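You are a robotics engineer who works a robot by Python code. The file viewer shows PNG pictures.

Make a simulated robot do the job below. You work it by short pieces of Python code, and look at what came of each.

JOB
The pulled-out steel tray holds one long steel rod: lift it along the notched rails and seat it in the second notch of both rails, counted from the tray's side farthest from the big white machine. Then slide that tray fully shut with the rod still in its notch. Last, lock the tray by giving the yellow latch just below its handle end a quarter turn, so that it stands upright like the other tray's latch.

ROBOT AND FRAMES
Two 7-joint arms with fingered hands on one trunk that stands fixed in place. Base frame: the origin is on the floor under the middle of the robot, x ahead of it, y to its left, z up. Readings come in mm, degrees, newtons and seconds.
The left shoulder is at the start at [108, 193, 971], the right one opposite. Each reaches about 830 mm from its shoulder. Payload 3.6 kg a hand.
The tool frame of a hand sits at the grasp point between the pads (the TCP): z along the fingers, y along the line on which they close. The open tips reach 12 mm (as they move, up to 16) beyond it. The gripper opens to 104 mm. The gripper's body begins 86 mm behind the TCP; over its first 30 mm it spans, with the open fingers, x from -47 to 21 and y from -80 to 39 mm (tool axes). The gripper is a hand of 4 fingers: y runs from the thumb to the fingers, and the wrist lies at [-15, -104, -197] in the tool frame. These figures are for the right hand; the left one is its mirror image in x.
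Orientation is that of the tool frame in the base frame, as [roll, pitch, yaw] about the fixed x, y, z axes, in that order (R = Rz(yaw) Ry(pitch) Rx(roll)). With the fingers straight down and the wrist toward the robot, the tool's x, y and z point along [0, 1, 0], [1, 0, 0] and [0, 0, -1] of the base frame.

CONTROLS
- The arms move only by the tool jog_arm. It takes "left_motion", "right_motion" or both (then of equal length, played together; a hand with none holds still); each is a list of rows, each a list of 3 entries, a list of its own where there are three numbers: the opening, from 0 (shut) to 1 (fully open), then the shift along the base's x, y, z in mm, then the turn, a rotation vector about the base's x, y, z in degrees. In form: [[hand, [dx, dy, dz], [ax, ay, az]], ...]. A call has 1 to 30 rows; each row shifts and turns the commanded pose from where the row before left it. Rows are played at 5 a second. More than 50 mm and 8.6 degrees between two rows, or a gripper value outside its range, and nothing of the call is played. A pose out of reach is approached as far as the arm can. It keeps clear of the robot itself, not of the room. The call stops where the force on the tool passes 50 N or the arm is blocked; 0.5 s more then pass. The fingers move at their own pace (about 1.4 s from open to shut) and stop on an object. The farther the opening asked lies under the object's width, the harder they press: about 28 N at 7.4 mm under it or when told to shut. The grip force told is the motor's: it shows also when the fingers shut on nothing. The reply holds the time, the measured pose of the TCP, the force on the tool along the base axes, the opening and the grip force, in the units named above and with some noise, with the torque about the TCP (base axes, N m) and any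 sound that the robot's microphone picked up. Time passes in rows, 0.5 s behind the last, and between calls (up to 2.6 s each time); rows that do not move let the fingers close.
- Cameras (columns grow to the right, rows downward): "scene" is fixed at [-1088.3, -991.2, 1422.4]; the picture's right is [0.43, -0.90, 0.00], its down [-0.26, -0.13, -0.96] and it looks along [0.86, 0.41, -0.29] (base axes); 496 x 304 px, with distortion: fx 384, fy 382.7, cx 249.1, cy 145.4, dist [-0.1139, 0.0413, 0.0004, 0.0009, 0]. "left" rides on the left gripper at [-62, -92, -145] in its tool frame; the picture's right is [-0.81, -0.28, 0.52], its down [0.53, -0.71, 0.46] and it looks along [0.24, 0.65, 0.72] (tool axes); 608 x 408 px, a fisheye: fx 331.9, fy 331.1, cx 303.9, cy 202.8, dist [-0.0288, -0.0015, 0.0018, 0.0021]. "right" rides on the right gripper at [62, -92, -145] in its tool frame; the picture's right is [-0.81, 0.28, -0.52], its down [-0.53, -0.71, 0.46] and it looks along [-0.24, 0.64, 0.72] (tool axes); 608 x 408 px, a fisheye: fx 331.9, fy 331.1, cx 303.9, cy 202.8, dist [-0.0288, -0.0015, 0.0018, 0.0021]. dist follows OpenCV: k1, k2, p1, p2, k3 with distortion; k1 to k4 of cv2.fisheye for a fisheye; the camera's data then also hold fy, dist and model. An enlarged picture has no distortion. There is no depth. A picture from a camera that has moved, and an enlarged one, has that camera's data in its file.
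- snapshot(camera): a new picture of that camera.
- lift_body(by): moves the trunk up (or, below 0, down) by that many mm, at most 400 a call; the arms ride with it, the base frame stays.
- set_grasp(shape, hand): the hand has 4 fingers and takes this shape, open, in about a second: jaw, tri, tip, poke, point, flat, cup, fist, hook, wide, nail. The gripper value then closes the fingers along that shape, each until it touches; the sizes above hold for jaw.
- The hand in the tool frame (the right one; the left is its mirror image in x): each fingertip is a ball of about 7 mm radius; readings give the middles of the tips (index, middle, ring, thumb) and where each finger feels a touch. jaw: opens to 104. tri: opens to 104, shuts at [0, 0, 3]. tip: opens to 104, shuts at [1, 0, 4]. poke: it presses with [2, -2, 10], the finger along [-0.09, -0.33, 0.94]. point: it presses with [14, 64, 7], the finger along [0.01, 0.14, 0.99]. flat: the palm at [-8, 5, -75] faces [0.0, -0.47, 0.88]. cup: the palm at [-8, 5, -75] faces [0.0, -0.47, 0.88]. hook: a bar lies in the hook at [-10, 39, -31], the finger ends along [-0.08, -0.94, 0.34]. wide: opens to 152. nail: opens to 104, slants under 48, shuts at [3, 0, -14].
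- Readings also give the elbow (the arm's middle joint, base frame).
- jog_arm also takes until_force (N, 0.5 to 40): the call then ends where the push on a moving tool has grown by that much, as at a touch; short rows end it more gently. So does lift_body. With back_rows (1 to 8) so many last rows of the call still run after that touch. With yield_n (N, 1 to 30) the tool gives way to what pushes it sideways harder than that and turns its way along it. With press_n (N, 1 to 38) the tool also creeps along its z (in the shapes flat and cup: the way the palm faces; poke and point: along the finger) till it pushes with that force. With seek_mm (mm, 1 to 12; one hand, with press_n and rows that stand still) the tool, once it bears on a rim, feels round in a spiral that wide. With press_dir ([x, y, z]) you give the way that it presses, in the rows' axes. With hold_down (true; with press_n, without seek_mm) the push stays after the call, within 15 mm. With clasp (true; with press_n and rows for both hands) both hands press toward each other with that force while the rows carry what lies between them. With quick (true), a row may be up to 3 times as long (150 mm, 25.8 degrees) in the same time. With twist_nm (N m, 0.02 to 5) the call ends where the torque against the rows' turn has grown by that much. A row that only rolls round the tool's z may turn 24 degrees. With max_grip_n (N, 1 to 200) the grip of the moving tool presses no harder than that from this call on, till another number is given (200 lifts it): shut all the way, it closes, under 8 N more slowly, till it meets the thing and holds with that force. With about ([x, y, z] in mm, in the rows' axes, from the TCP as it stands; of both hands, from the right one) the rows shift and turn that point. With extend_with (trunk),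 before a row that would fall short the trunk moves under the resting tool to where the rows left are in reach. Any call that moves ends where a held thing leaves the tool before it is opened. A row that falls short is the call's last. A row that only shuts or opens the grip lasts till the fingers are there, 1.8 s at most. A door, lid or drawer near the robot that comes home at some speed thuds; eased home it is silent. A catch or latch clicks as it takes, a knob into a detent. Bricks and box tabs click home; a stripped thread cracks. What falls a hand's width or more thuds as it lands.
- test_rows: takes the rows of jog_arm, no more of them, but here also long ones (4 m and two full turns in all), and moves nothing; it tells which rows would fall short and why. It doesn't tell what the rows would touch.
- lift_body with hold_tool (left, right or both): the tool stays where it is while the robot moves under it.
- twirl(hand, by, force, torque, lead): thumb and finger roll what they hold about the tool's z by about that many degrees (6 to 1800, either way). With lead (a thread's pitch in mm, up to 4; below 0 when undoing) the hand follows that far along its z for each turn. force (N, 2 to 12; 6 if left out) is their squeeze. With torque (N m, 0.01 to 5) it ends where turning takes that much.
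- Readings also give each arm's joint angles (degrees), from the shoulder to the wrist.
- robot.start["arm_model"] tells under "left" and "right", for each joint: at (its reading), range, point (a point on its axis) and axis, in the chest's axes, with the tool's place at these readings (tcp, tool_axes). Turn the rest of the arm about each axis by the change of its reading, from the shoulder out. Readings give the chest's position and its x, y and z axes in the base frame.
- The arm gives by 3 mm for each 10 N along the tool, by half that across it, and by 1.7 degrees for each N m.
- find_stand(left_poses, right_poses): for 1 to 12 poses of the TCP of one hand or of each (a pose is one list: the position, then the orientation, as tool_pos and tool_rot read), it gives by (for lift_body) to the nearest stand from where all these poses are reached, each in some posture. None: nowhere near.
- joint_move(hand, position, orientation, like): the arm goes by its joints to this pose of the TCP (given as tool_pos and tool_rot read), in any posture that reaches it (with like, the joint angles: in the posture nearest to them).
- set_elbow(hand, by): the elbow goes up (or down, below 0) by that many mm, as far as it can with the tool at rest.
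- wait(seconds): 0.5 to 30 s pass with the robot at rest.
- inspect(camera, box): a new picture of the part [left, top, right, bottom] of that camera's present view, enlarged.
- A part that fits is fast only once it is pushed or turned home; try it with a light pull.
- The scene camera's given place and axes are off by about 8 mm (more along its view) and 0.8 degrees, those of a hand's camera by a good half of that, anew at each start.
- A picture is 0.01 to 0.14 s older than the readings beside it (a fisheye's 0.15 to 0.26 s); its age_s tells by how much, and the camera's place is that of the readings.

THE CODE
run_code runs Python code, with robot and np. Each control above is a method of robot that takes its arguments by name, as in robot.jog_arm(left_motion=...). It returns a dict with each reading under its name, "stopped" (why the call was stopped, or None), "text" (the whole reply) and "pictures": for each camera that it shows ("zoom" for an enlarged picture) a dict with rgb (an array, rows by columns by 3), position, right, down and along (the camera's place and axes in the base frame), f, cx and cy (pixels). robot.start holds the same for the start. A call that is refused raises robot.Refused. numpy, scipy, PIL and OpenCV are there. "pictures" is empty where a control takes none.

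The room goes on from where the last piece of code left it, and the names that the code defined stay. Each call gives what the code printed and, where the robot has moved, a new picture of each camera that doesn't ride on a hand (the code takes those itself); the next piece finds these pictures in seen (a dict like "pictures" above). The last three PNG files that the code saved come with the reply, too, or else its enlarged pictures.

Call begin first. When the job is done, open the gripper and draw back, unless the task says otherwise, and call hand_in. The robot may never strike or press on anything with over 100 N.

Request:
begin()

```text
The code runs in /workdir/runs/start0.
time: 0.0
left_tool_pos: [481.8, -50.6, 1017.8]
left_tool_rot: [-180.0, 0.0, 90.0]
left_ft_force: [1.0, 0.2, 0.0]
left_wrist_torque: [0.0, 0.01, -0.02]
left_grip_width: 103.8
left_gripper_force: 0.0
left_shape: jaw
left_fingertips: [[-4.7, 57.5, 2.4], [11.4, 58.9, 3.7], [27.7, 60.0, 0.5], [0.4, -59.3, 2.5]]
left_joint angles: [148.7, 10.4, -63.4, 100.6, 75.5, -115.2, 82.8]
left_elbow: [396.2, 223.2, 1086.1]
right_tool_pos: [297.3, -430.6, 964.4]
right_tool_rot: [179.8, 0.2, 90.1]
right_ft_force: [-0.2, -0.4, 0.0]
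right_wrist_torque: [-0.01, 0.01, 0.0]
right_grip_width: 103.7
right_gripper_force: 0.0
right_shape: jaw
right_fingertips: [[5.8, 57.7, 2.5], [-10.9, 59.1, 4.6], [-28.2, 59.5, 0.0], [0.5, -59.2, 1.5]]
right_joint angles: [2.2, 70.0, 100.0, 125.5, 100.4, -113.1, 17.1]
right_elbow: [55.7, -494.4, 911.5]
trunk travel left (down, up): [-200.0, 336.0]
chest position: [93.3, -0.7, 983.5]
chest axes: [[0.7722, -0.0002, -0.6354], [0.0002, 1.0, 0.0], [0.6354, -0.0001, 0.7722]]
at 0 s; pictures: scene
```

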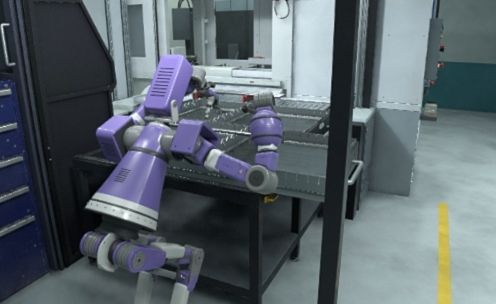

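```python
from PIL import Image
import json
def save(p,name,scale=1):
    im=Image.fromarray(p['rgb'])
    if scale!=1: im=im.resize((int(im.width*scale),int(im.height*scale)),Image.LANCZOS)
    im.save(name)
l=robot.snapshot(camera='left'); r=robot.snapshot(camera='right')
print(l['text']); print({k:v for k,v in l['pictures']['left'].items() if k!='rgb'})
print({k:v for k,v in r['pictures']['right'].items() if k!='rgb'})
save(l['pictures']['left'],'l.png',1.5); save(r['pictures']['right'],'r.png',1.5)
z=robot.inspect(camera='scene',box=[180,70,400,230])
save(z['pictures']['zoom'],'z.png')
print({k:v for k,v in z['pictures']['zoom'].items() if k!='rgb'}, z['pictures']['zoom']['rgb'].shape)
print(robot.start['arm_model'])
```

```text
taken
{'position': array([ 389.4, -112.9, 1162.6]), 'right': array([-0.2724, -0.8111, -0.5175]), 'down': array([-0.7136,  0.5311, -0.4567]), 'along': array([ 0.6453,  0.2449, -0.7235]), 'f': 331.9, 'cx': 303.9, 'cy': 202.8, 'fy': 331.1, 'dist': array([-0.0288, -0.0015,  0.0018,  0.0021]), 'model': 'fisheye', 'age_s': 0.243}
{'position': array([ 206.4, -369.4, 1108.7]), 'right': array([ 0.2743, -0.8096,  0.5189]), 'down': array([-0.7115, -0.5339, -0.4569]), 'along': array([ 0.647 , -0.2438, -0.7225]), 'f': 331.9, 'cx': 303.9, 'cy': 202.8, 'fy': 331.1, 'dist': array([-0.0288, -0.0015,  0.0018,  0.0021]), 'model': 'fisheye', 'age_s': 0.242}
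{'position': array([-1088.3,  -991.2,  1422.4]), 'right': array([ 0.4314, -0.9021,  0.    ]), 'down': array([-0.2644, -0.1265, -0.9561]), 'along': array([ 0.8625,  0.4125, -0.2931]), 'f': 714.9, 'cx': 169.4, 'cy': 143.8, 'age_s': 0.031} (305, 496, 3)
{'left': {'at': [148.66, 10.39, -63.45, 100.56, 75.47, -115.16, 82.75], 'range': [[-66.0, 170.0], [-23.0, 147.0], [-147.0, 147.0], [2.0, 144.0], [-164.0, 164.0], [-115.0, 115.0], [-172.0, 172.0]], 'point': [[20.0, 124.6, 0.0], [20.0, 192.6, 0.0], [67.9, 209.5, 78.6], [170.9, 223.2, 272.9], [148.4, 140.9, 318.3], [72.7, -35.0, 359.4], [126.1, -35.0, 346.6]], 'axis': [[0.0, -1.0, 0.0], [-0.8541, 0.0, 0.5201], [-0.5116, -0.1803, -0.8401], [0.8059, -0.4397, -0.3965], [0.3866, 0.898, -0.21], [-0.2319, -0.1257, -0.9646], [-0.9723, -0.0002, 0.2337]], 'slides': [False, False, False, False, False, False, False], 'tcp': [278.7, -49.9, 273.6], 'tool_axes': [[-0.0001, 1.0, 0.0005], [0.7718, -0.0002, 0.6358], [0.6358, 0.0005, -0.7718]]}, 'right': {'at': [2.16, 69.97, 99.99, 125.54, 100.38, -113.09, 17.07], 'range': [[-66.0, 170.0], [-23.0, 147.0], [-147.0, 147.0], [2.0, 144.0], [-164.0, 164.0], [-115.0, 115.0], [-172.0, 172.0]], 'point': [[20.0, -124.6, 0.0], [20.0, -192.6, 0.0], [21.2, -280.6, -32.0], [18.0, -495.6, -80.0], [-1.6, -498.5, 14.6], [-36.2, -445.3, 199.9], [17.3, -445.4, 187.1]], 'axis': [[0.0, -1.0, 0.0], [-0.9993, 0.0, -0.0376], [0.0129, -0.9395, -0.3423], [-0.978, 0.0594, -0.2], [-0.1769, 0.2717, 0.946], [0.0674, -0.9556, 0.287], [0.9727, -0.0012, -0.2323]], 'slides': [False, False, False, False, False, False, False], 'tcp': [169.9, -430.7, 114.3], 'tool_axes': [[0.0008, 1.0, -0.0016], [0.7709, 0.0004, 0.637], [0.637, -0.0018, -0.7709]]}}
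at 0 s; pictures: l.png, r.png, z.png
```

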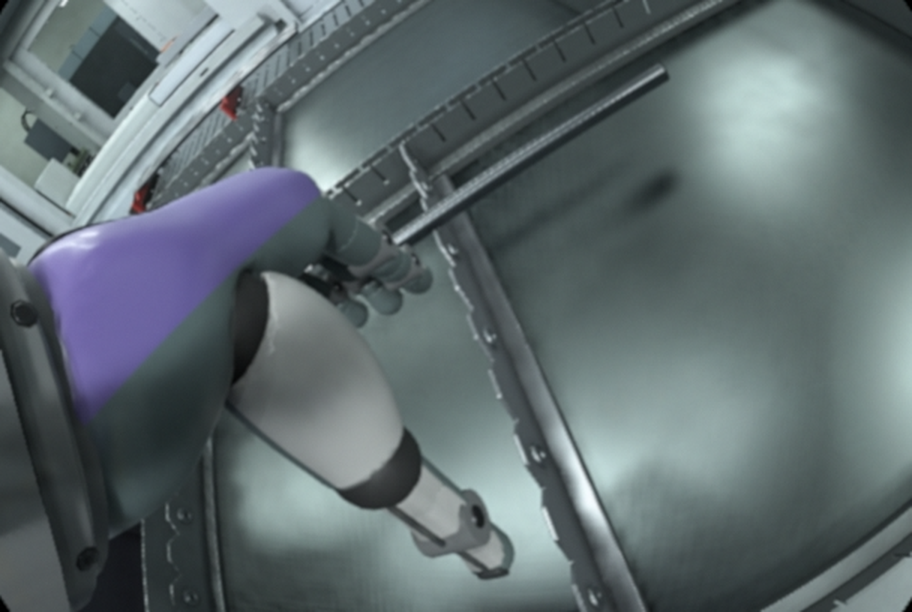

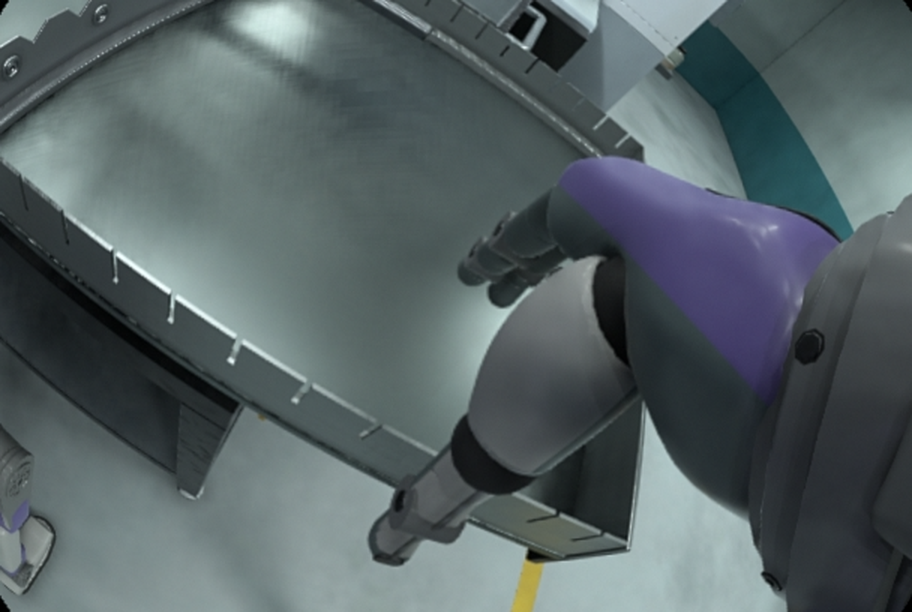

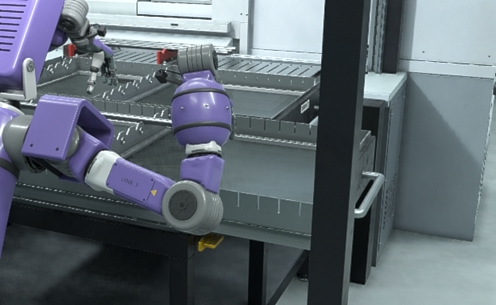

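```python
z=robot.inspect(camera='scene',box=[240,150,380,240]); save(z['pictures']['zoom'],'z1.png',2)
z=robot.inspect(camera='scene',box=[60,60,260,200]); save(z['pictures']['zoom'],'z2.png',2)
z=robot.snapshot(camera='scene'); save(z['pictures']['scene'],'z3.png',2.5)
```

```text
at 0 s; pictures: z1.png, z2.png, z3.png
```

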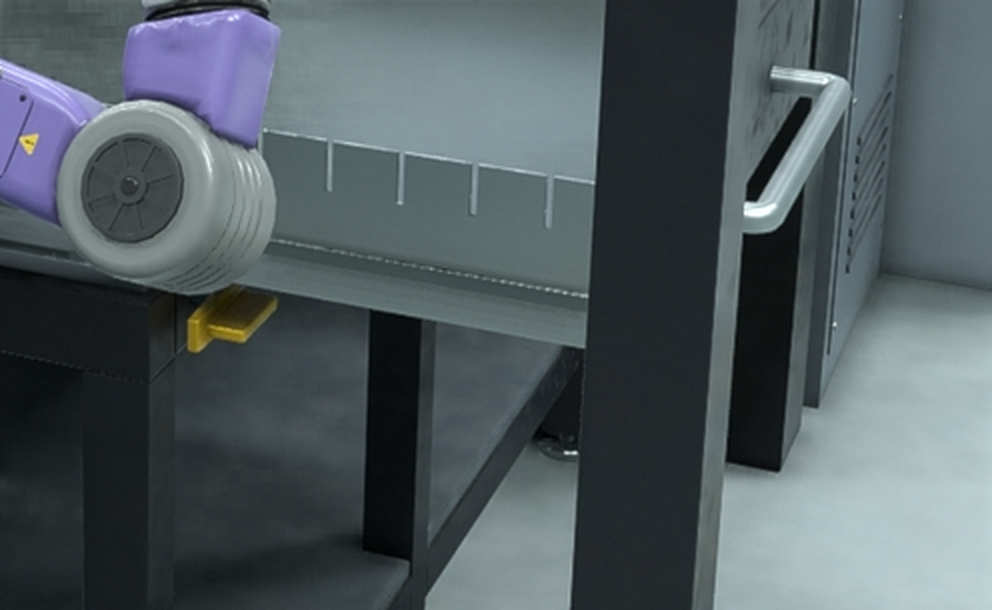

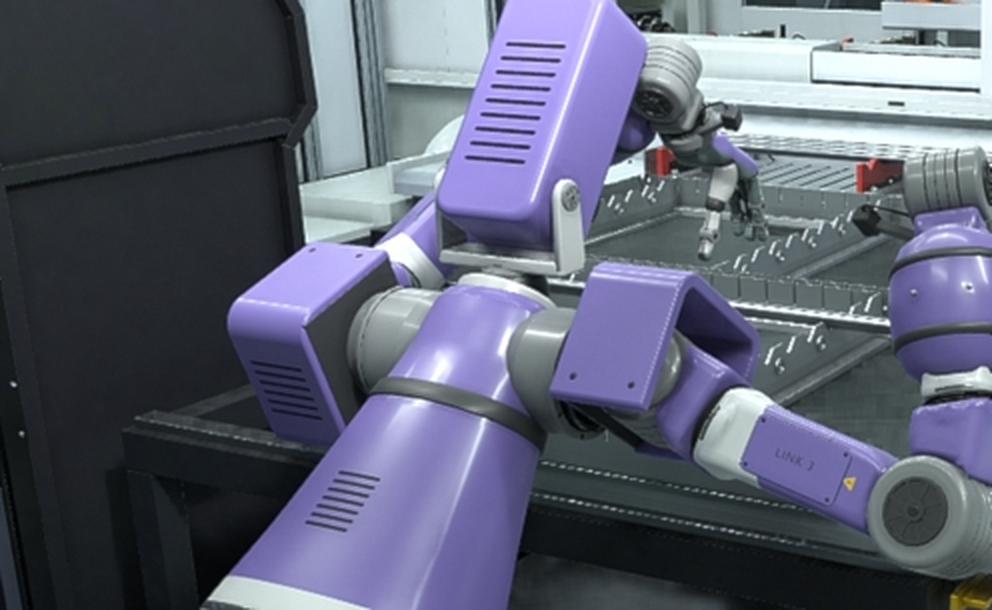

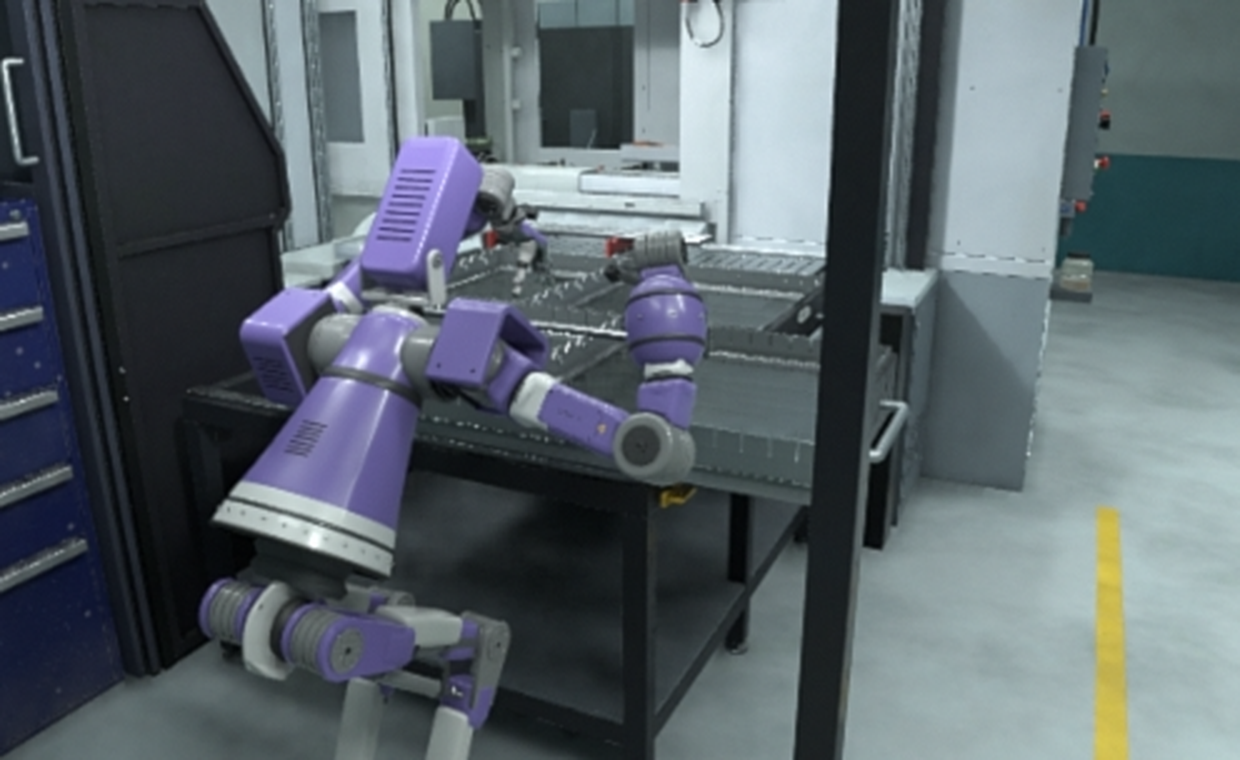

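```python
import cv2
from scipy.spatial.transform import Rotation as Rot
np.set_printoptions(precision=1,suppress=True,linewidth=150)
def camR(p): return np.array([p['right'],p['down'],p['along']],float)
def proj(p,X):
    X=np.asarray(X,float); c=(X-p['position'])@camR(p).T
    fx=p['f']; fy=p.get('fy',fx)
    if p.get('model')=='fisheye':
        r=np.hypot(c[...,0],c[...,1]); th=np.arctan2(r,c[...,2]); k=p['dist']
        td=th*(1+k[0]*th**2+k[1]*th**4+k[2]*th**6+k[3]*th**8); s=td/np.maximum(r,1e-9)
        return np.stack([fx*c[...,0]*s+p['cx'],fy*c[...,1]*s+p['cy']],-1)
    x=c[...,0]/c[...,2]; y=c[...,1]/c[...,2]
    if 'dist' in p and p['dist'] is not None:
        k1,k2,p1,p2,k3=p['dist']; r2=x*x+y*y; d=1+k1*r2+k2*r2**2+k3*r2**3
        x,y=x*d+2*p1*x*y+p2*(r2+2*x*x), y*d+p1*(r2+2*y*y)+2*p2*x*y
    return np.stack([fx*x+p['cx'],fy*y+p['cy']],-1)
def ray(p,u,v):
    fx=p['f']; fy=p.get('fy',fx); x=(u-p['cx'])/fx; y=(v-p['cy'])/fy
    if p.get('model')=='fisheye':
        td=np.hypot(x,y); th=td; k=p['dist']
        for _ in range(20): th=td/(1+k[0]*th**2+k[1]*th**4+k[2]*th**6+k[3]*th**8)
        c=np.array([x/td*np.sin(th),y/td*np.sin(th),np.cos(th)])
    else:
        if 'dist' in p and p['dist'] is not None:
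            q=cv2.undistortPoints(np.array([[[x,y]]],float),np.eye(3),np.array(p['dist'],float)); x,y=q[0,0]
        c=np.array([x,y,1.]); c/=np.linalg.norm(c)
    d=camR(p).T@c
    return np.array(p['position'],float), d/np.linalg.norm(d)
def onplane(p,u,v,ax,val):
    o,d=ray(p,u,v); return o+d*(val-o[ax])/d[ax]
def tri(obs):
    A=np.zeros((3,3)); b=np.zeros(3); rs=[ray(*o) for o in obs]
    for o,d in rs:
        M=np.eye(3)-np.outer(d,d); A+=M; b+=M@o
    X=np.linalg.solve(A,b)
    return X,[round(float(np.linalg.norm(np.cross(X-o,d))),1) for o,d in rs]
def ortho(p,z,xr,yr,res=1.0,grid=50,name=None):
    # top view: up=+x, left=+y
    xs=np.arange(xr[1],xr[0],-res); ys=np.arange(yr[1],yr[0],-res)
    Y,X=np.meshgrid(ys,xs); P=np.stack([X,Y,np.full_like(X,z)],-1)
    uv=proj(p,P).astype(np.float32)
    im=cv2.remap(p['rgb'],uv[...,0],uv[...,1],cv2.INTER_CUBIC)
    im[((P-p['position'])@np.array(p['along']))<0]=0
    im=np.ascontiguousarray(im)
    if grid:
        for x in np.arange(np.ceil(xr[0]/grid)*grid,xr[1],grid):
            r=int(round((xr[1]-x)/res)); cv2.line(im,(0,r),(10,r),(255,255,0),1); cv2.putText(im,str(int(x)),(12,r+4),0,0.4,(255,255,0),1)
            for y in np.arange(np.ceil(yr[0]/grid)*grid,yr[1],grid):
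                c=int(round((yr[1]-y)/res)); cv2.circle(im,(c,r),1,(255,0,0),-1)
        for y in np.arange(np.ceil(yr[0]/grid)*grid,yr[1],grid):
            c=int(round((yr[1]-y)/res)); cv2.line(im,(c,0),(c,10),(255,255,0),1); cv2.putText(im,str(int(y)),(c-14,22),0,0.4,(255,255,0),1)
    if name: Image.fromarray(im).save(name)
    return im
L0=l['pictures']['left']; R0=r['pictures']['right']; S0=z['pictures']['scene']
print({k:v for k,v in S0.items() if k!='rgb'})
# tray near corner (handle end) top; rail
for zz in (800,850,900):
    print(zz, onplane(R0,630/1.5,548/1.5,2,zz), onplane(R0,643/1.5,150/1.5,2,zz), onplane(L0,665/1.5,73/1.5,2,zz))
print(tri([(R0,262/1.5,416/1.5),(S0,240+230/7.086,150+310/7.086)]))
ortho(L0,850,(100,1100),(-700,500),1.25,name='a.png'); ortho(R0,850,(100,1100),(-900,300),1.25,name='b.png')
```

```text
{'position': array([-1088.3,  -991.2,  1422.4]), 'right': array([ 0.4, -0.9,  0. ]), 'down': array([-0.3, -0.1, -1. ]), 'along': array([ 0.9,  0.4, -0.3]), 'f': 384.0, 'cx': 249.1, 'cy': 145.4, 'fy': 382.7, 'dist': array([-0.1,  0. ,  0. ,  0. ,  0. ]), 'model': 'radial', 'age_s': 0.031}
800 [ 347.8 -719.3  800. ] [1082.9 -715.5  800. ] [ 837.4 -334.3  800. ]
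850 [ 324.9 -662.7  850. ] [ 940.9 -659.4  850. ] [ 775.6 -303.8  850. ]
900 [ 302. -606.  900.] [ 799.  -603.4  900. ] [ 713.9 -273.2  900. ]
(array([ 348.2, -398. ,  719.7]), [18.5, 18.5])
at 0 s; pictures: a.png, b.png
```

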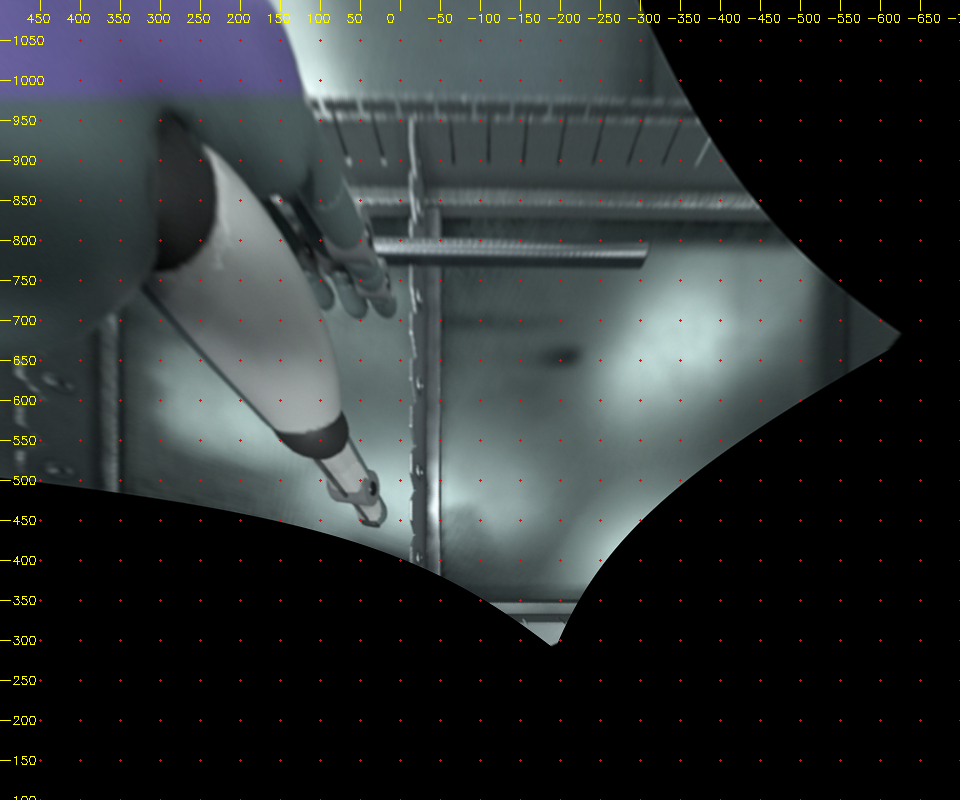

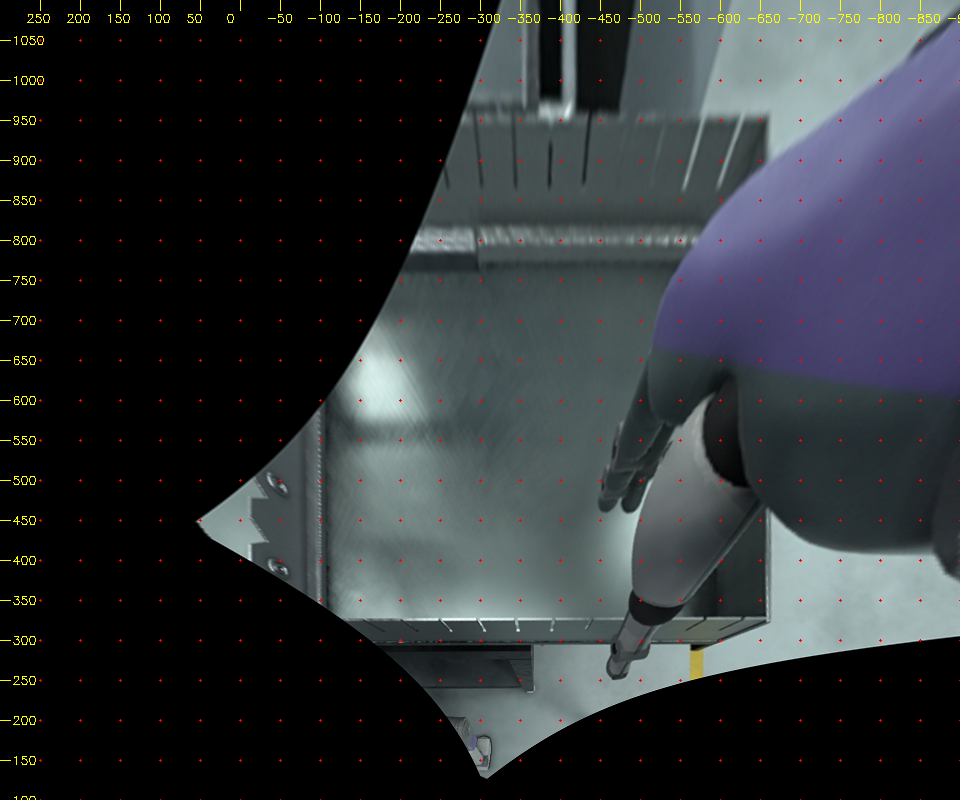

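```python
state={}
def upd(res):
    for k,v in res.items():
        if k.startswith('left_') or k.startswith('right_') or k.startswith('chest') or k.startswith('trunk'): state[k]=v
    return res
def brief(res,hands=('left','right')):
    print('t',res.get('time'),'stopped:',res.get('stopped'))
    for h in hands:
        if h+'_tool_pos' in res:
            print(h,'pos',res[h+'_tool_pos'],'rot',res[h+'_tool_rot'],'F',res[h+'_ft_force'],'T',res[h+'_wrist_torque'],'w',res[h+'_grip_width'],'gf',res[h+'_gripper_force'])
            print('   q',res.get(h+'_joint angles'),'elbow',res.get(h+'_elbow'))
def RR(rpy): return Rot.from_euler('xyz',rpy,degrees=True)
def rows_to(p0,R0_,p1,R1,g,step=40,astep=7,n=None):
    d=np.array(p1,float)-np.array(p0,float); rv=(R1*R0_.inv()).as_rotvec(degrees=True)
    if n is None: n=int(max(1,np.ceil(np.linalg.norm(d)/step),np.ceil(np.linalg.norm(rv)/astep)))
    return [[g,(d/n).tolist(),(rv/n).tolist()] for _ in range(n)]
upd(robot.start)
rows=[[1,[0,37.5,10],[0,0,0]]]*8
print(robot.test_rows(left_motion=rows)['text'])
res=upd(robot.jog_arm(left_motion=rows)); print(res['text']); print(res.keys())
L1=robot.snapshot(camera='left')['pictures']['left']; save(L1,'l.png',1.5)
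ortho(L1,850,(100,1100),(-400,800),1.25,name='a.png');
```

```text
every row is in reach
left fingertips at the last pose, as now bent (base frame): [[540.0, 244.0, 1095.0], [541.0, 261.0, 1094.0], [542.0, 278.0, 1098.0], [423.0, 250.0, 1096.0]]
time: 2.1
left_tool_pos: [483.9, 251.2, 1098.5]
left_tool_rot: [-180.0, 0.1, 89.9]
left_ft_force: [0.1, -0.9, 0.3]
left_wrist_torque: [0.01, 0.01, -0.01]
left_grip_width: 103.8
left_gripper_force: 0.0
left_shape: jaw
left_fingertips: [[-4.7, 57.5, 2.4], [11.4, 58.9, 3.7], [27.7, 60.0, 0.5], [0.4, -59.3, 2.5]]
left_joint angles: [158.2, 54.7, -61.1, 100.5, 89.3, -112.5, 44.4]
left_elbow: [280.7, 432.6, 1083.4]
right_tool_pos: [297.5, -430.7, 964.1]
right_tool_rot: [179.8, 0.2, 90.1]
right_ft_force: [-0.2, 0.0, -0.4]
right_wrist_torque: [0.0, -0.01, 0.0]
right_grip_width: 103.7
right_gripper_force: 0.0
right_shape: jaw
right_fingertips: [[5.8, 57.7, 2.5], [-10.9, 59.1, 4.6], [-28.2, 59.5, 0.0], [0.5, -59.2, 1.5]]
right_joint angles: [2.1, 69.9, 99.9, 125.6, 100.3, -113.0, 17.0]
right_elbow: [54.8, -497.1, 913.2]
left joints allow a turn about the tool's z of: [100.0, -20.0]
trunk travel left (down, up): [-200.0, 336.0]
chest position: [93.3, -0.9, 983.9]
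chest axes: [[0.7723, 0.0002, -0.6353], [0.0, 1.0, 0.0002], [0.6353, -0.0001, 0.7723]]
dict_keys(['stopped', 'text', 'time', 'left_tool_pos', 'left_tool_rot', 'left_ft_force', 'left_wrist_torque', 'left_grip_width', 'left_gripper_force', 'left_shape', 'left_fingertips', 'left_joint angles', 'left_elbow', 'right_tool_pos', 'right_tool_rot', 'right_ft_force', 'right_wrist_torque', 'right_grip_width', 'right_gripper_force', 'right_shape', 'right_fingertips', 'right_joint angles', 'right_elbow', "left joints allow a turn about the tool's z of", 'trunk travel left (down, up)', 'chest position', 'chest axes', 'pictures'])
at 2 s; pictures: scene, l.png, a.png
```

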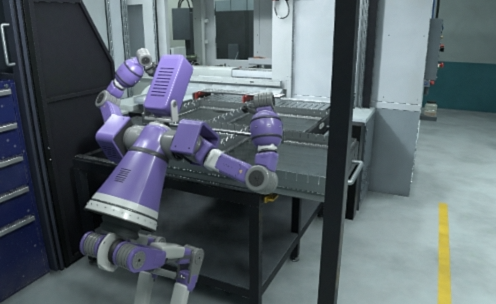

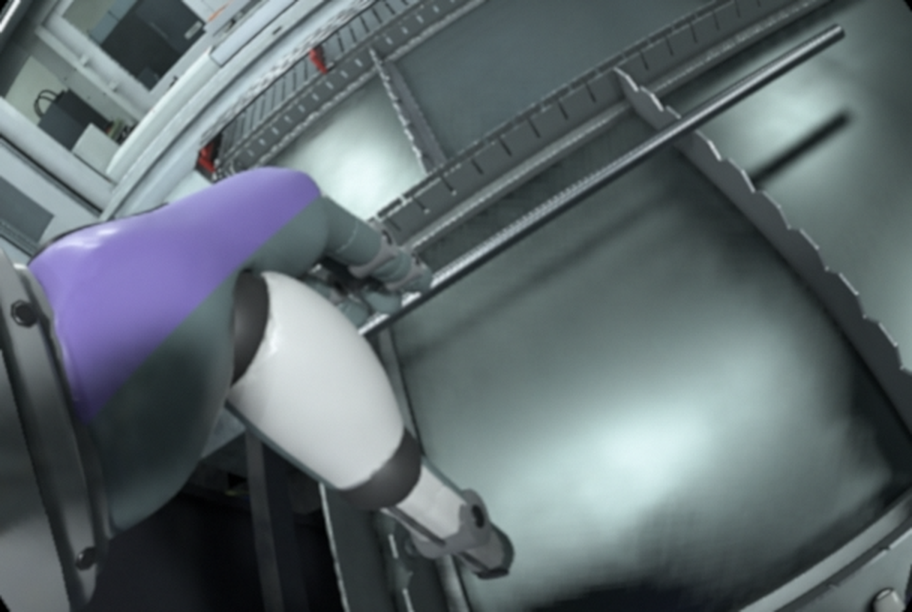

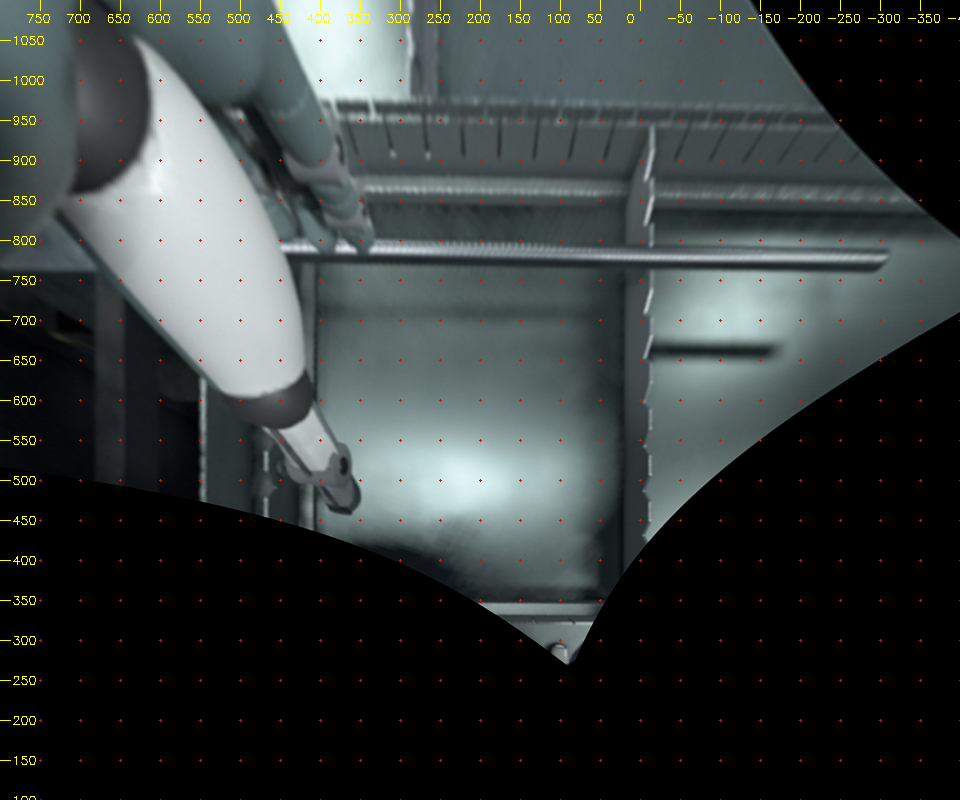

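```python
f=2.5
for nm,(u,v) in dict(panel_front=(165,668),panel2=(215,638),cab=(125,680),leg_l=(232,655),leg_far=(738,650),leg3=(875,548),mach=(1022,488)).items():
    print(nm,onplane(S0,u/f,v/f,2,0))
for zz in (750,780,800,850):
    print(zz,'tabL',onplane(S0,186/f,392/f,2,zz),'tabR',onplane(S0,652/f,487/f,2,zz),'latch',onplane(S0,680/f,495/f,2,zz))
for u,v in ((795,755),(838,755),(838,0),(893,0)):
    o,d=ray(S0,u/f,v/f); print([ (o+d*(x-o[0])/d[0]).round() for x in (-200,0,100,200)])
print(tri([(L0,665/1.5,73/1.5),(L1,842/1.5,33/1.5)]))
```

```text
panel_front [224.9 918.8   0. ]
panel2 [383.6 911.9   0. ]
cab [141.  966.2   0. ]
leg_l [348.1 810.7   0. ]
leg_far [ 949.8 -344.8    0. ]
leg3 [1657.1 -551.6    0. ]
mach [2333.8 -947.     0. ]
750 tabL [275.2 739.3 750. ] tabR [ 269.4 -396.4  750. ] latch [ 260.  -451.2  750. ]
780 tabL [214.4 662.1 780. ] tabR [ 208.8 -423.   780. ] latch [ 199.9 -475.3  780. ]
800 tabL [173.8 610.7 800. ] tabR [ 168.4 -440.7  800. ] latch [ 159.8 -491.3  800. ]
850 tabL [ 72.4 482.  850. ] tabR [  67.5 -484.9  850. ] latch [  59.5 -531.5  850. ]
[array([-200., -783.,  682.]), array([   0., -737.,  515.]), array([ 100., -713.,  432.]), array([ 200., -690.,  348.])]
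[array([-200., -832.,  698.]), array([   0., -796.,  535.]), array([ 100., -778.,  454.]), array([ 200., -760.,  372.])]
[array([-200., -778., 1488.]), array([   0., -730., 1502.]), array([ 100., -706., 1510.]), array([ 200., -682., 1517.])]
[array([-200., -827., 1487.]), array([   0., -790., 1502.]), array([ 100., -771., 1509.]), array([ 200., -753., 1516.])]
(array([ 771.5, -301.8,  849.3]), [3.2, 3.2])
at 2 s; pictures: none, as the robot has not moved
```

```python
rows=[[1,[0,35,-2],[0,0,0]]]*10
print(robot.test_rows(left_motion=rows)['text'])
res=upd(robot.jog_arm(left_motion=rows)); brief(res,['left'])
L2=robot.snapshot(camera='left')['pictures']['left']; save(L2,'l.png',1.5)
ortho(L2,850,(200,1100),(-200,900),1.1,name='a.png');
```

```text
every row is in reach
left fingertips at the last pose, as now bent (base frame): [[540.0, 594.0, 1075.0], [541.0, 611.0, 1074.0], [542.0, 628.0, 1078.0], [423.0, 600.0, 1076.0]]
t 4.6 stopped: None
left pos [481.4, 598.8, 1078.5] rot [-180.0, 0.3, 89.8] F [-0.2, 0.5, -0.4] T [0.02, 0.0, 0.01] w 103.8 gf 0.3
   q [165.6, 63.1, -61.9, 38.2, 67.9, -106.3, -28.1] elbow [231.5, 461.8, 1080.5]
at 5 s; pictures: scene, l.png, a.png
```

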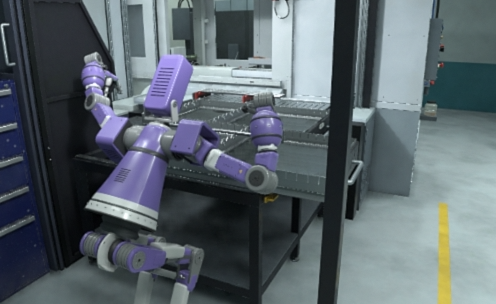

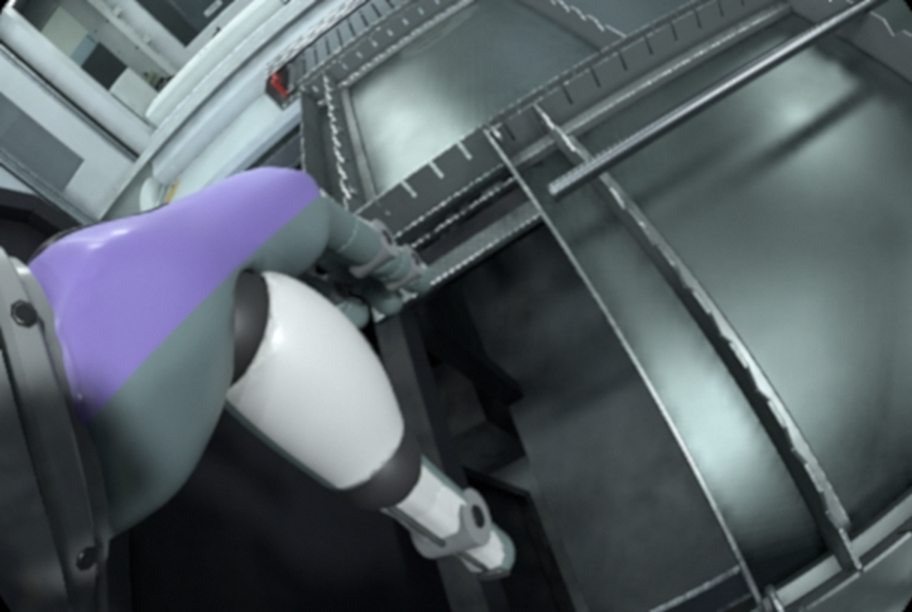

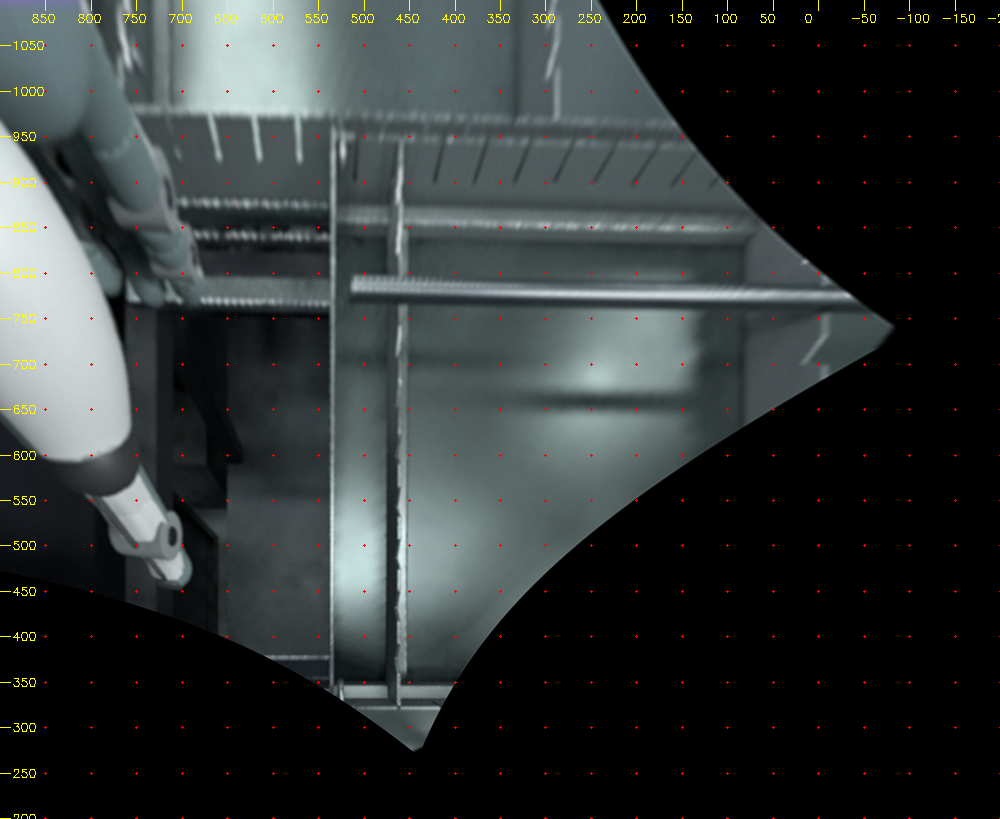

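```python
def planeview(p,ax,val,ar,zr,res=0.5,grid=50,name=None,flip=False):
    # vertical plane; ax=1: plane y=val, horizontal axis x ; ax=0: plane x=val, horizontal axis y
    a=np.arange(ar[0],ar[1],res); zs=np.arange(zr[1],zr[0],-res)
    A,Z=np.meshgrid(a,zs); V=np.full_like(A,val)
    P=np.stack([A,V,Z],-1) if ax==1 else np.stack([V,A,Z],-1)
    uv=proj(p,P).astype(np.float32)
    im=np.ascontiguousarray(cv2.remap(p['rgb'],uv[...,0],uv[...,1],cv2.INTER_CUBIC))
    if grid:
        for x in np.arange(np.ceil(ar[0]/grid)*grid,ar[1],grid):
            c=int(round((x-ar[0])/res)); cv2.line(im,(c,0),(c,10),(255,255,0),1); cv2.putText(im,str(int(x)),(c-14,22),0,0.4,(255,255,0),1)
            for zz in np.arange(np.ceil(zr[0]/grid)*grid,zr[1],grid):
                cv2.circle(im,(c,int(round((zr[1]-zz)/res))),1,(255,0,0),-1)
        for zz in np.arange(np.ceil(zr[0]/grid)*grid,zr[1],grid):
            r=int(round((zr[1]-zz)/res)); cv2.line(im,(0,r),(10,r),(255,255,0),1); cv2.putText(im,str(int(zz)),(12,r+4),0,0.4,(255,255,0),1)
    if name: Image.fromarray(im).save(name)
    return im
def pos(h): return np.array(state[h+'_tool_pos'],float)
def rot(h): return RR(state[h+'_tool_rot'])
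DOWN=RR([180,0,90])
def go(h,p=None,R=None,g=1,step=40,astep=7,n=None,test=False,pr=True,**kw):
    p0=pos(h); R0_=rot(h)
    rows=rows_to(p0,R0_,p0 if p is None else p,R0_ if R is None else R,g,step,astep,n)
    if test:
        print(robot.test_rows(**{h+'_motion':rows})['text']); return
    res=upd(robot.jog_arm(**{h+'_motion':rows},**kw))
    if pr: brief(res,[h])
    return res
def snap(c,name=None,scale=1.5):
    p=robot.snapshot(camera=c)['pictures'][c]
    if name: save(p,name,scale)
    return p
go('left',[430,330,1040],DOWN,test=True)
go('left',[430,330,1040],DOWN)
L3=snap('left','l.png')
ims=[planeview(p,1,-14,(300,980),(740,900),0.6) for p in (R0,L1,L3)]
Image.fromarray(np.vstack(ims)).save('a.png')
```

```text
every row is in reach
left fingertips at the last pose, as now bent (base frame): [[489.0, 326.0, 1037.0], [490.0, 343.0, 1036.0], [491.0, 360.0, 1040.0], [372.0, 331.0, 1037.0]]
t 6.5 stopped: None
left pos [432.1, 332.1, 1038.6] rot [179.8, -0.5, 90.2] F [0.4, -0.5, -0.3] T [0.04, -0.03, -0.03] w 103.8 gf 0.0
   q [146.6, 75.8, -52.5, 114.6, 92.7, -108.9, 37.4] elbow [198.9, 488.6, 1020.2]
at 6 s; pictures: scene, l.png, a.png
```

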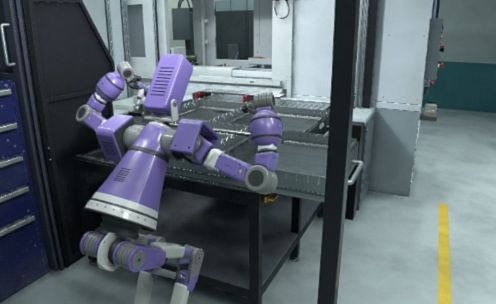

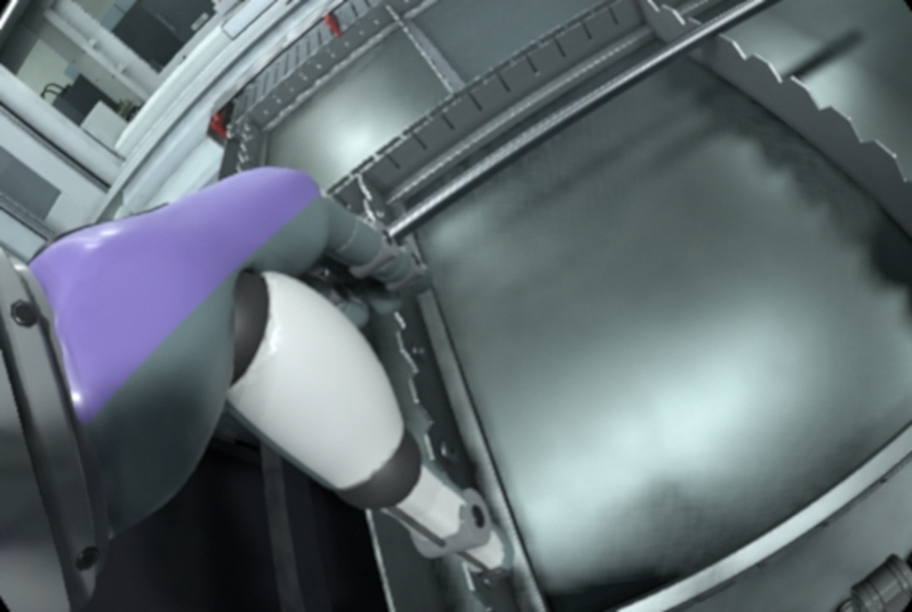

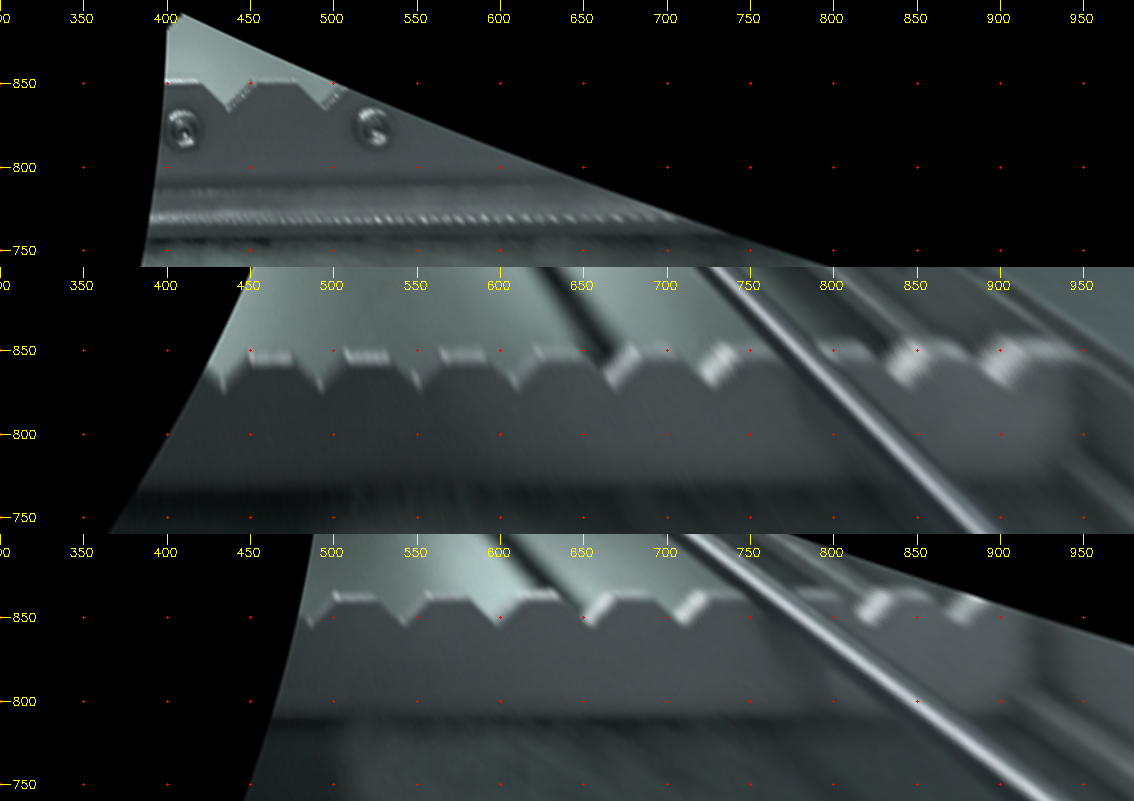

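```python
Rz=lambda a: Rot.from_euler('z',a,degrees=True)
Rx=lambda a: Rot.from_euler('x',a,degrees=True)
Ry=lambda a: Rot.from_euler('y',a,degrees=True)
go('right',[340,-230,1000],Rz(35)*DOWN,test=True)
go('right',[340,-230,1000],Rz(35)*DOWN)
upd(robot.wait(seconds=1))
R1=snap('right','r.png'); L3=snap('left')
ims=[planeview(p,1,-14,(300,980),(740,900),0.6) for p in (R1,L3)]
Image.fromarray(np.vstack(ims)).save('a.png')
```

```text
every row is in reach
right fingertips at the last pose, as now bent (base frame): [[384.0, -192.0, 997.0], [394.0, -205.0, 996.0], [404.0, -219.0, 1000.0], [291.0, -264.0, 998.0]]
t 8.2 stopped: None
right pos [337.6, -230.2, 1001.3] rot [180.0, -0.3, 124.9] F [-0.3, -0.5, 0.1] T [0.0, -0.01, 0.01] w 103.8 gf 0.0
   q [-3.2, 96.1, 99.5, 132.6, 121.1, -90.7, 24.6] elbow [147.9, -498.9, 1019.1]
at 9 s; pictures: scene, r.png, a.png
```

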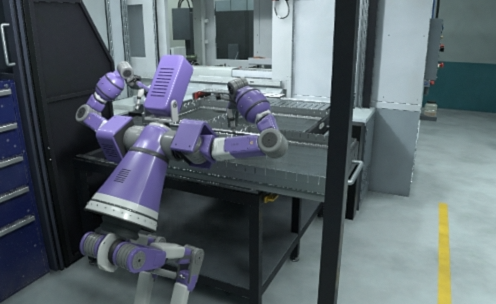

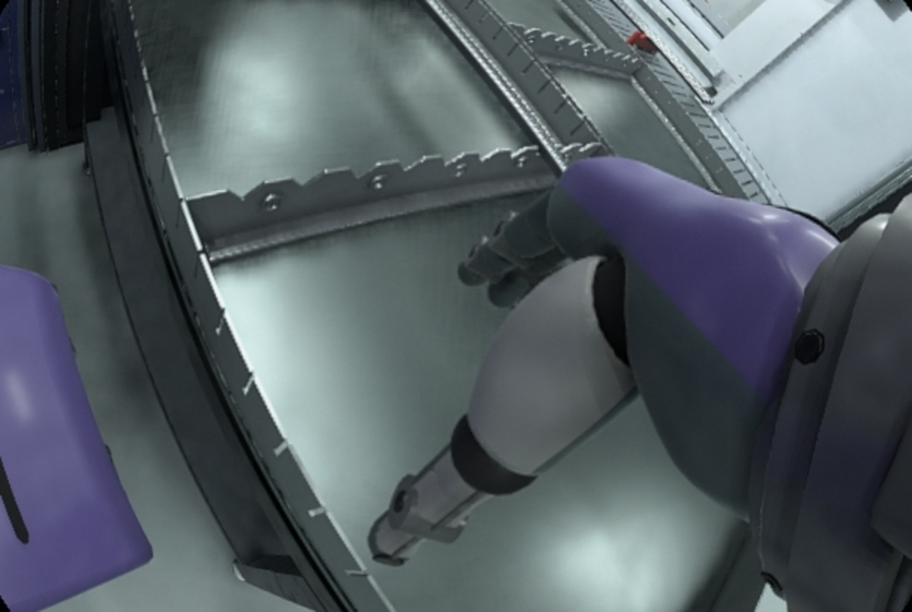

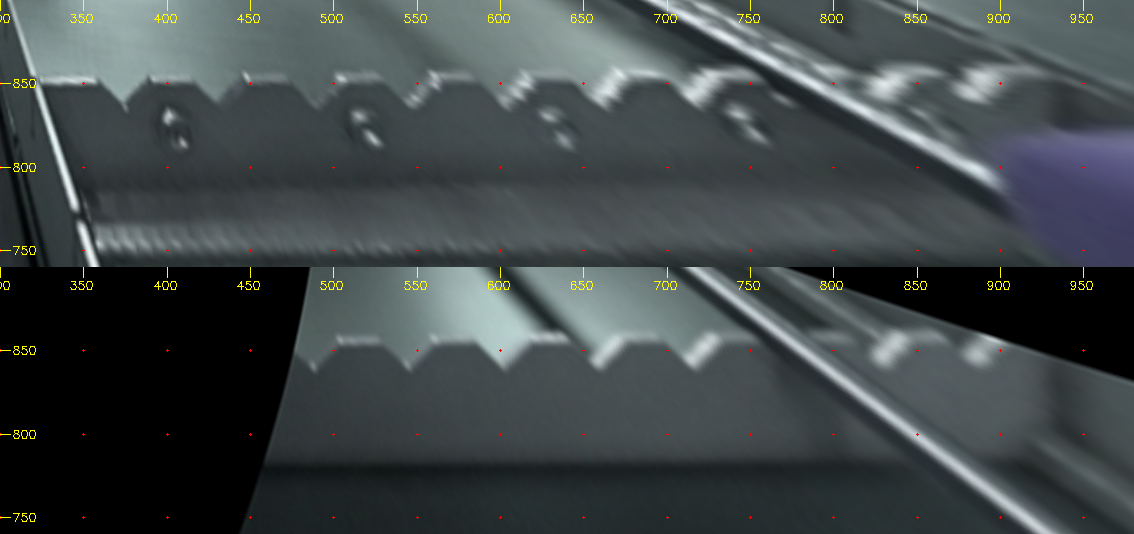

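```python
def rpy(R): return R.as_euler('xyz',degrees=True).tolist()
def path_rows(h,wps,g=1,step=1e9,astep=1e9):
    p0=pos(h); R0_=rot(h); rows=[]
    for p,R in wps:
        rows+=rows_to(p0,R0_,p,R,g,step,astep); p0=np.array(p,float); R0_=R
    return rows
for t in (0,10,20,30):
    R=Ry(-t)*DOWN
    for h,y in (('left',300),('right',-170)):
        rows=path_rows(h,[([600,y,980],R),([775,y,930],R),([775,y,845],R),([775,y,890],R),([600,y,890],R),([432,y,890],R),([432,y,845],R),([432,y,950],R)])
        print(t,h,robot.test_rows(**{h+'_motion':rows})['text'].split('\n')[:-1])
```

```text
0 left ['every row is in reach']
0 right ['right hand would fall short: row 2, 3, 4, 5, 7 (row 2: joint 2 at its end (1 is at the shoulder); short by 73.0 mm and 0.0 degrees; another posture of the arm reaches the last pose; with extend_with the robot looks for a place from which the rows are in reach)']
10 left ['left hand would fall short: row 7, 8 (row 7: joint 4 at its end (1 is at the shoulder); short by 36.0 mm and 0.0 degrees; another posture of the arm reaches the last pose; with extend_with the robot looks for a place from which the rows are in reach)']
10 right ['right hand would fall short: row 2, 3, 4, 6, 7, 8 (row 2: joint 2 at its end (1 is at the shoulder); short by 27.0 mm and 0.0 degrees; another posture of the arm reaches the last pose; with extend_with the robot looks for a place from which the rows are in reach)']
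20 left ['left hand would fall short: row 6, 7, 8 (row 6: joint 4 at its end (1 is at the shoulder); short by 38.0 mm and 0.0 degrees; the last pose is in reach with the trunk moved by -50.0 mm; with extend_with the robot looks for a place from which the rows are in reach)']
20 right ['right hand would fall short: row 6, 7, 8 (row 6: joint 4 at its end (1 is at the shoulder); short by 74.0 mm and 0.0 degrees; the last pose is in reach with the trunk moved by -100.0 mm; with extend_with the robot looks for a place from which the rows are in reach)']
30 left ['left hand would fall short: row 6, 7, 8 (row 6: joint 4 at its end (1 is at the shoulder); short by 71.0 mm and 0.0 degrees; the last pose is in reach with the trunk moved by -100.0 mm; with extend_with the robot looks for a place from which the rows are in reach)']
30 right ['right hand would fall short: row 6, 7, 8 (row 6: joint 4 at its end (1 is at the shoulder); short by 103.0 mm and 0.0 degrees; the last pose is in reach with the trunk moved by -150.0 mm; with extend_with the robot looks for a place from which the rows are in reach)']
at 9 s; pictures: scene
```

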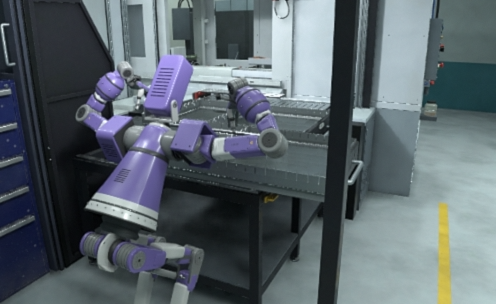

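```python
AM=robot.start['arm_model']
def fk(h,q,chest=None):
    m=AM[h]; pts=[np.array(p,float) for p in m['point']]; axs=[np.array(a,float)/np.linalg.norm(a) for a in m['axis']]
    R=np.eye(3); t=np.zeros(3); out=[]
    for i in range(7):
        out.append(R@pts[i]+t)
        Ri=Rot.from_rotvec(axs[i]*np.radians(q[i]-m['at'][i])).as_matrix()
        t=R@(pts[i]-Ri@pts[i])+t; R=R@Ri
    P=R@np.array(m['tcp'])+t; A=R@np.array(m['tool_axes']).T
    cp,ca=chest if chest is not None else (np.array(state['chest position']),np.array(state['chest axes']))
    C=np.array(ca).T
    return C@P+cp, C@A, np.array([C@o+cp for o in out])
for h in ('left','right'):
    P,A,J=fk(h,state[h+'_joint angles']); print(P,pos(h),Rot.from_matrix(A).as_euler('xyz',degrees=True),state[h+'_elbow']); print(J)
for t in (10,15,20):
    R=Ry(-t)*DOWN
    for h,y in (('left',330),('left',380),('right',-120),('right',-170),('right',-230)):
        rows=path_rows(h,[([600,y,980],R),([775,y,930],R),([775,y,845],R),([775,y,890],R),([600,y,890],Ry(-t/2)*DOWN),([432,y,890],DOWN),([432,y,845],DOWN),([432,y,950],DOWN)])
        print(t,h,y,robot.test_rows(**{h+'_motion':rows})['text'].split('\n')[0][:170])
```

```text
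[ 431.5  333.  1039.3] [ 431.5  332.2 1039.4] [179.9  -0.4  90.1] [195.8, 489.3, 1021.3]
[[ 109.1  124.7  970. ]
 [ 109.1  192.7  970. ]
 [ 130.4  283.5  978.2]
 [ 195.9  489.4 1021.2]
 [ 246.3  459.6 1098.1]
 [ 326.6  346.3 1236.3]
 [ 359.8  346.7 1192.5]]
[ 338.8 -230.2 1000.6] [ 338.9 -230.2 1000.5] [-179.9   -0.1  124.9] [149.8, -500.7, 1018.8]
[[ 109.1 -124.5  970. ]
 [ 109.1 -192.5  970. ]
 [ 116.1 -285.6  977.6]
 [ 148.4 -499.5 1019.3]
 [ 193.2 -449.4 1088.8]
 [ 262.3 -302.3 1198. ]
 [ 289.3 -283.3 1154. ]]
10 left 330 every row is in reach
10 left 380 every row is in reach
10 right -120 right hand would fall short: row 2, 3, 4, 5, 7 (row 2: joint 2 at its end (1 is at the shoulder); short by 76.0 mm and 0.0 degrees; another posture of the arm reaches the
10 right -170 right hand would fall short: row 2, 3, 4, 7 (row 2: joint 2 at its end (1 is at the shoulder); short by 27.0 mm and 0.0 degrees; another posture of the arm reaches the la
10 right -230 right hand would fall short: row 7 (row 7: joint 4 at its end (1 is at the shoulder); short by 12.0 mm and 0.0 degrees; another posture of the arm reaches the last pose; 
15 left 330 every row is in reach
15 left 380 every row is in reach
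15 right -120 right hand would fall short: row 2, 3, 4, 7 (row 2: joint 2 at its end (1 is at the shoulder); short by 53.0 mm and 0.0 degrees; another posture of the arm reaches the la
15 right -170 right hand would fall short: row 2, 7 (row 2: joint 2 at its end (1 is at the shoulder); short by 7.0 mm and 0.0 degrees; another posture of the arm reaches the last pose
15 right -230 right hand would fall short: row 7 (row 7: joint 4 at its end (1 is at the shoulder); short by 12.0 mm and 0.0 degrees; another posture of the arm reaches the last pose; 
20 left 330 every row is in reach
20 left 380 every row is in reach
20 right -120 right hand would fall short: row 2, 3, 4, 7 (row 2: joint 2 at its end (1 is at the shoulder); short by 34.0 mm and 0.0 degrees; another posture of the arm reaches the la
20 right -170 right hand would fall short: row 7 (row 7: joint 4 at its end (1 is at the shoulder); short by 31.0 mm and 0.0 degrees; another posture of the arm reaches the last pose; 
20 right -230 right hand would fall short: row 7 (row 7: joint 4 at its end (1 is at the shoulder); short by 12.0 mm and 0.0 degrees; another posture of the arm reaches the last pose;
at 9 s; pictures: scene
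```

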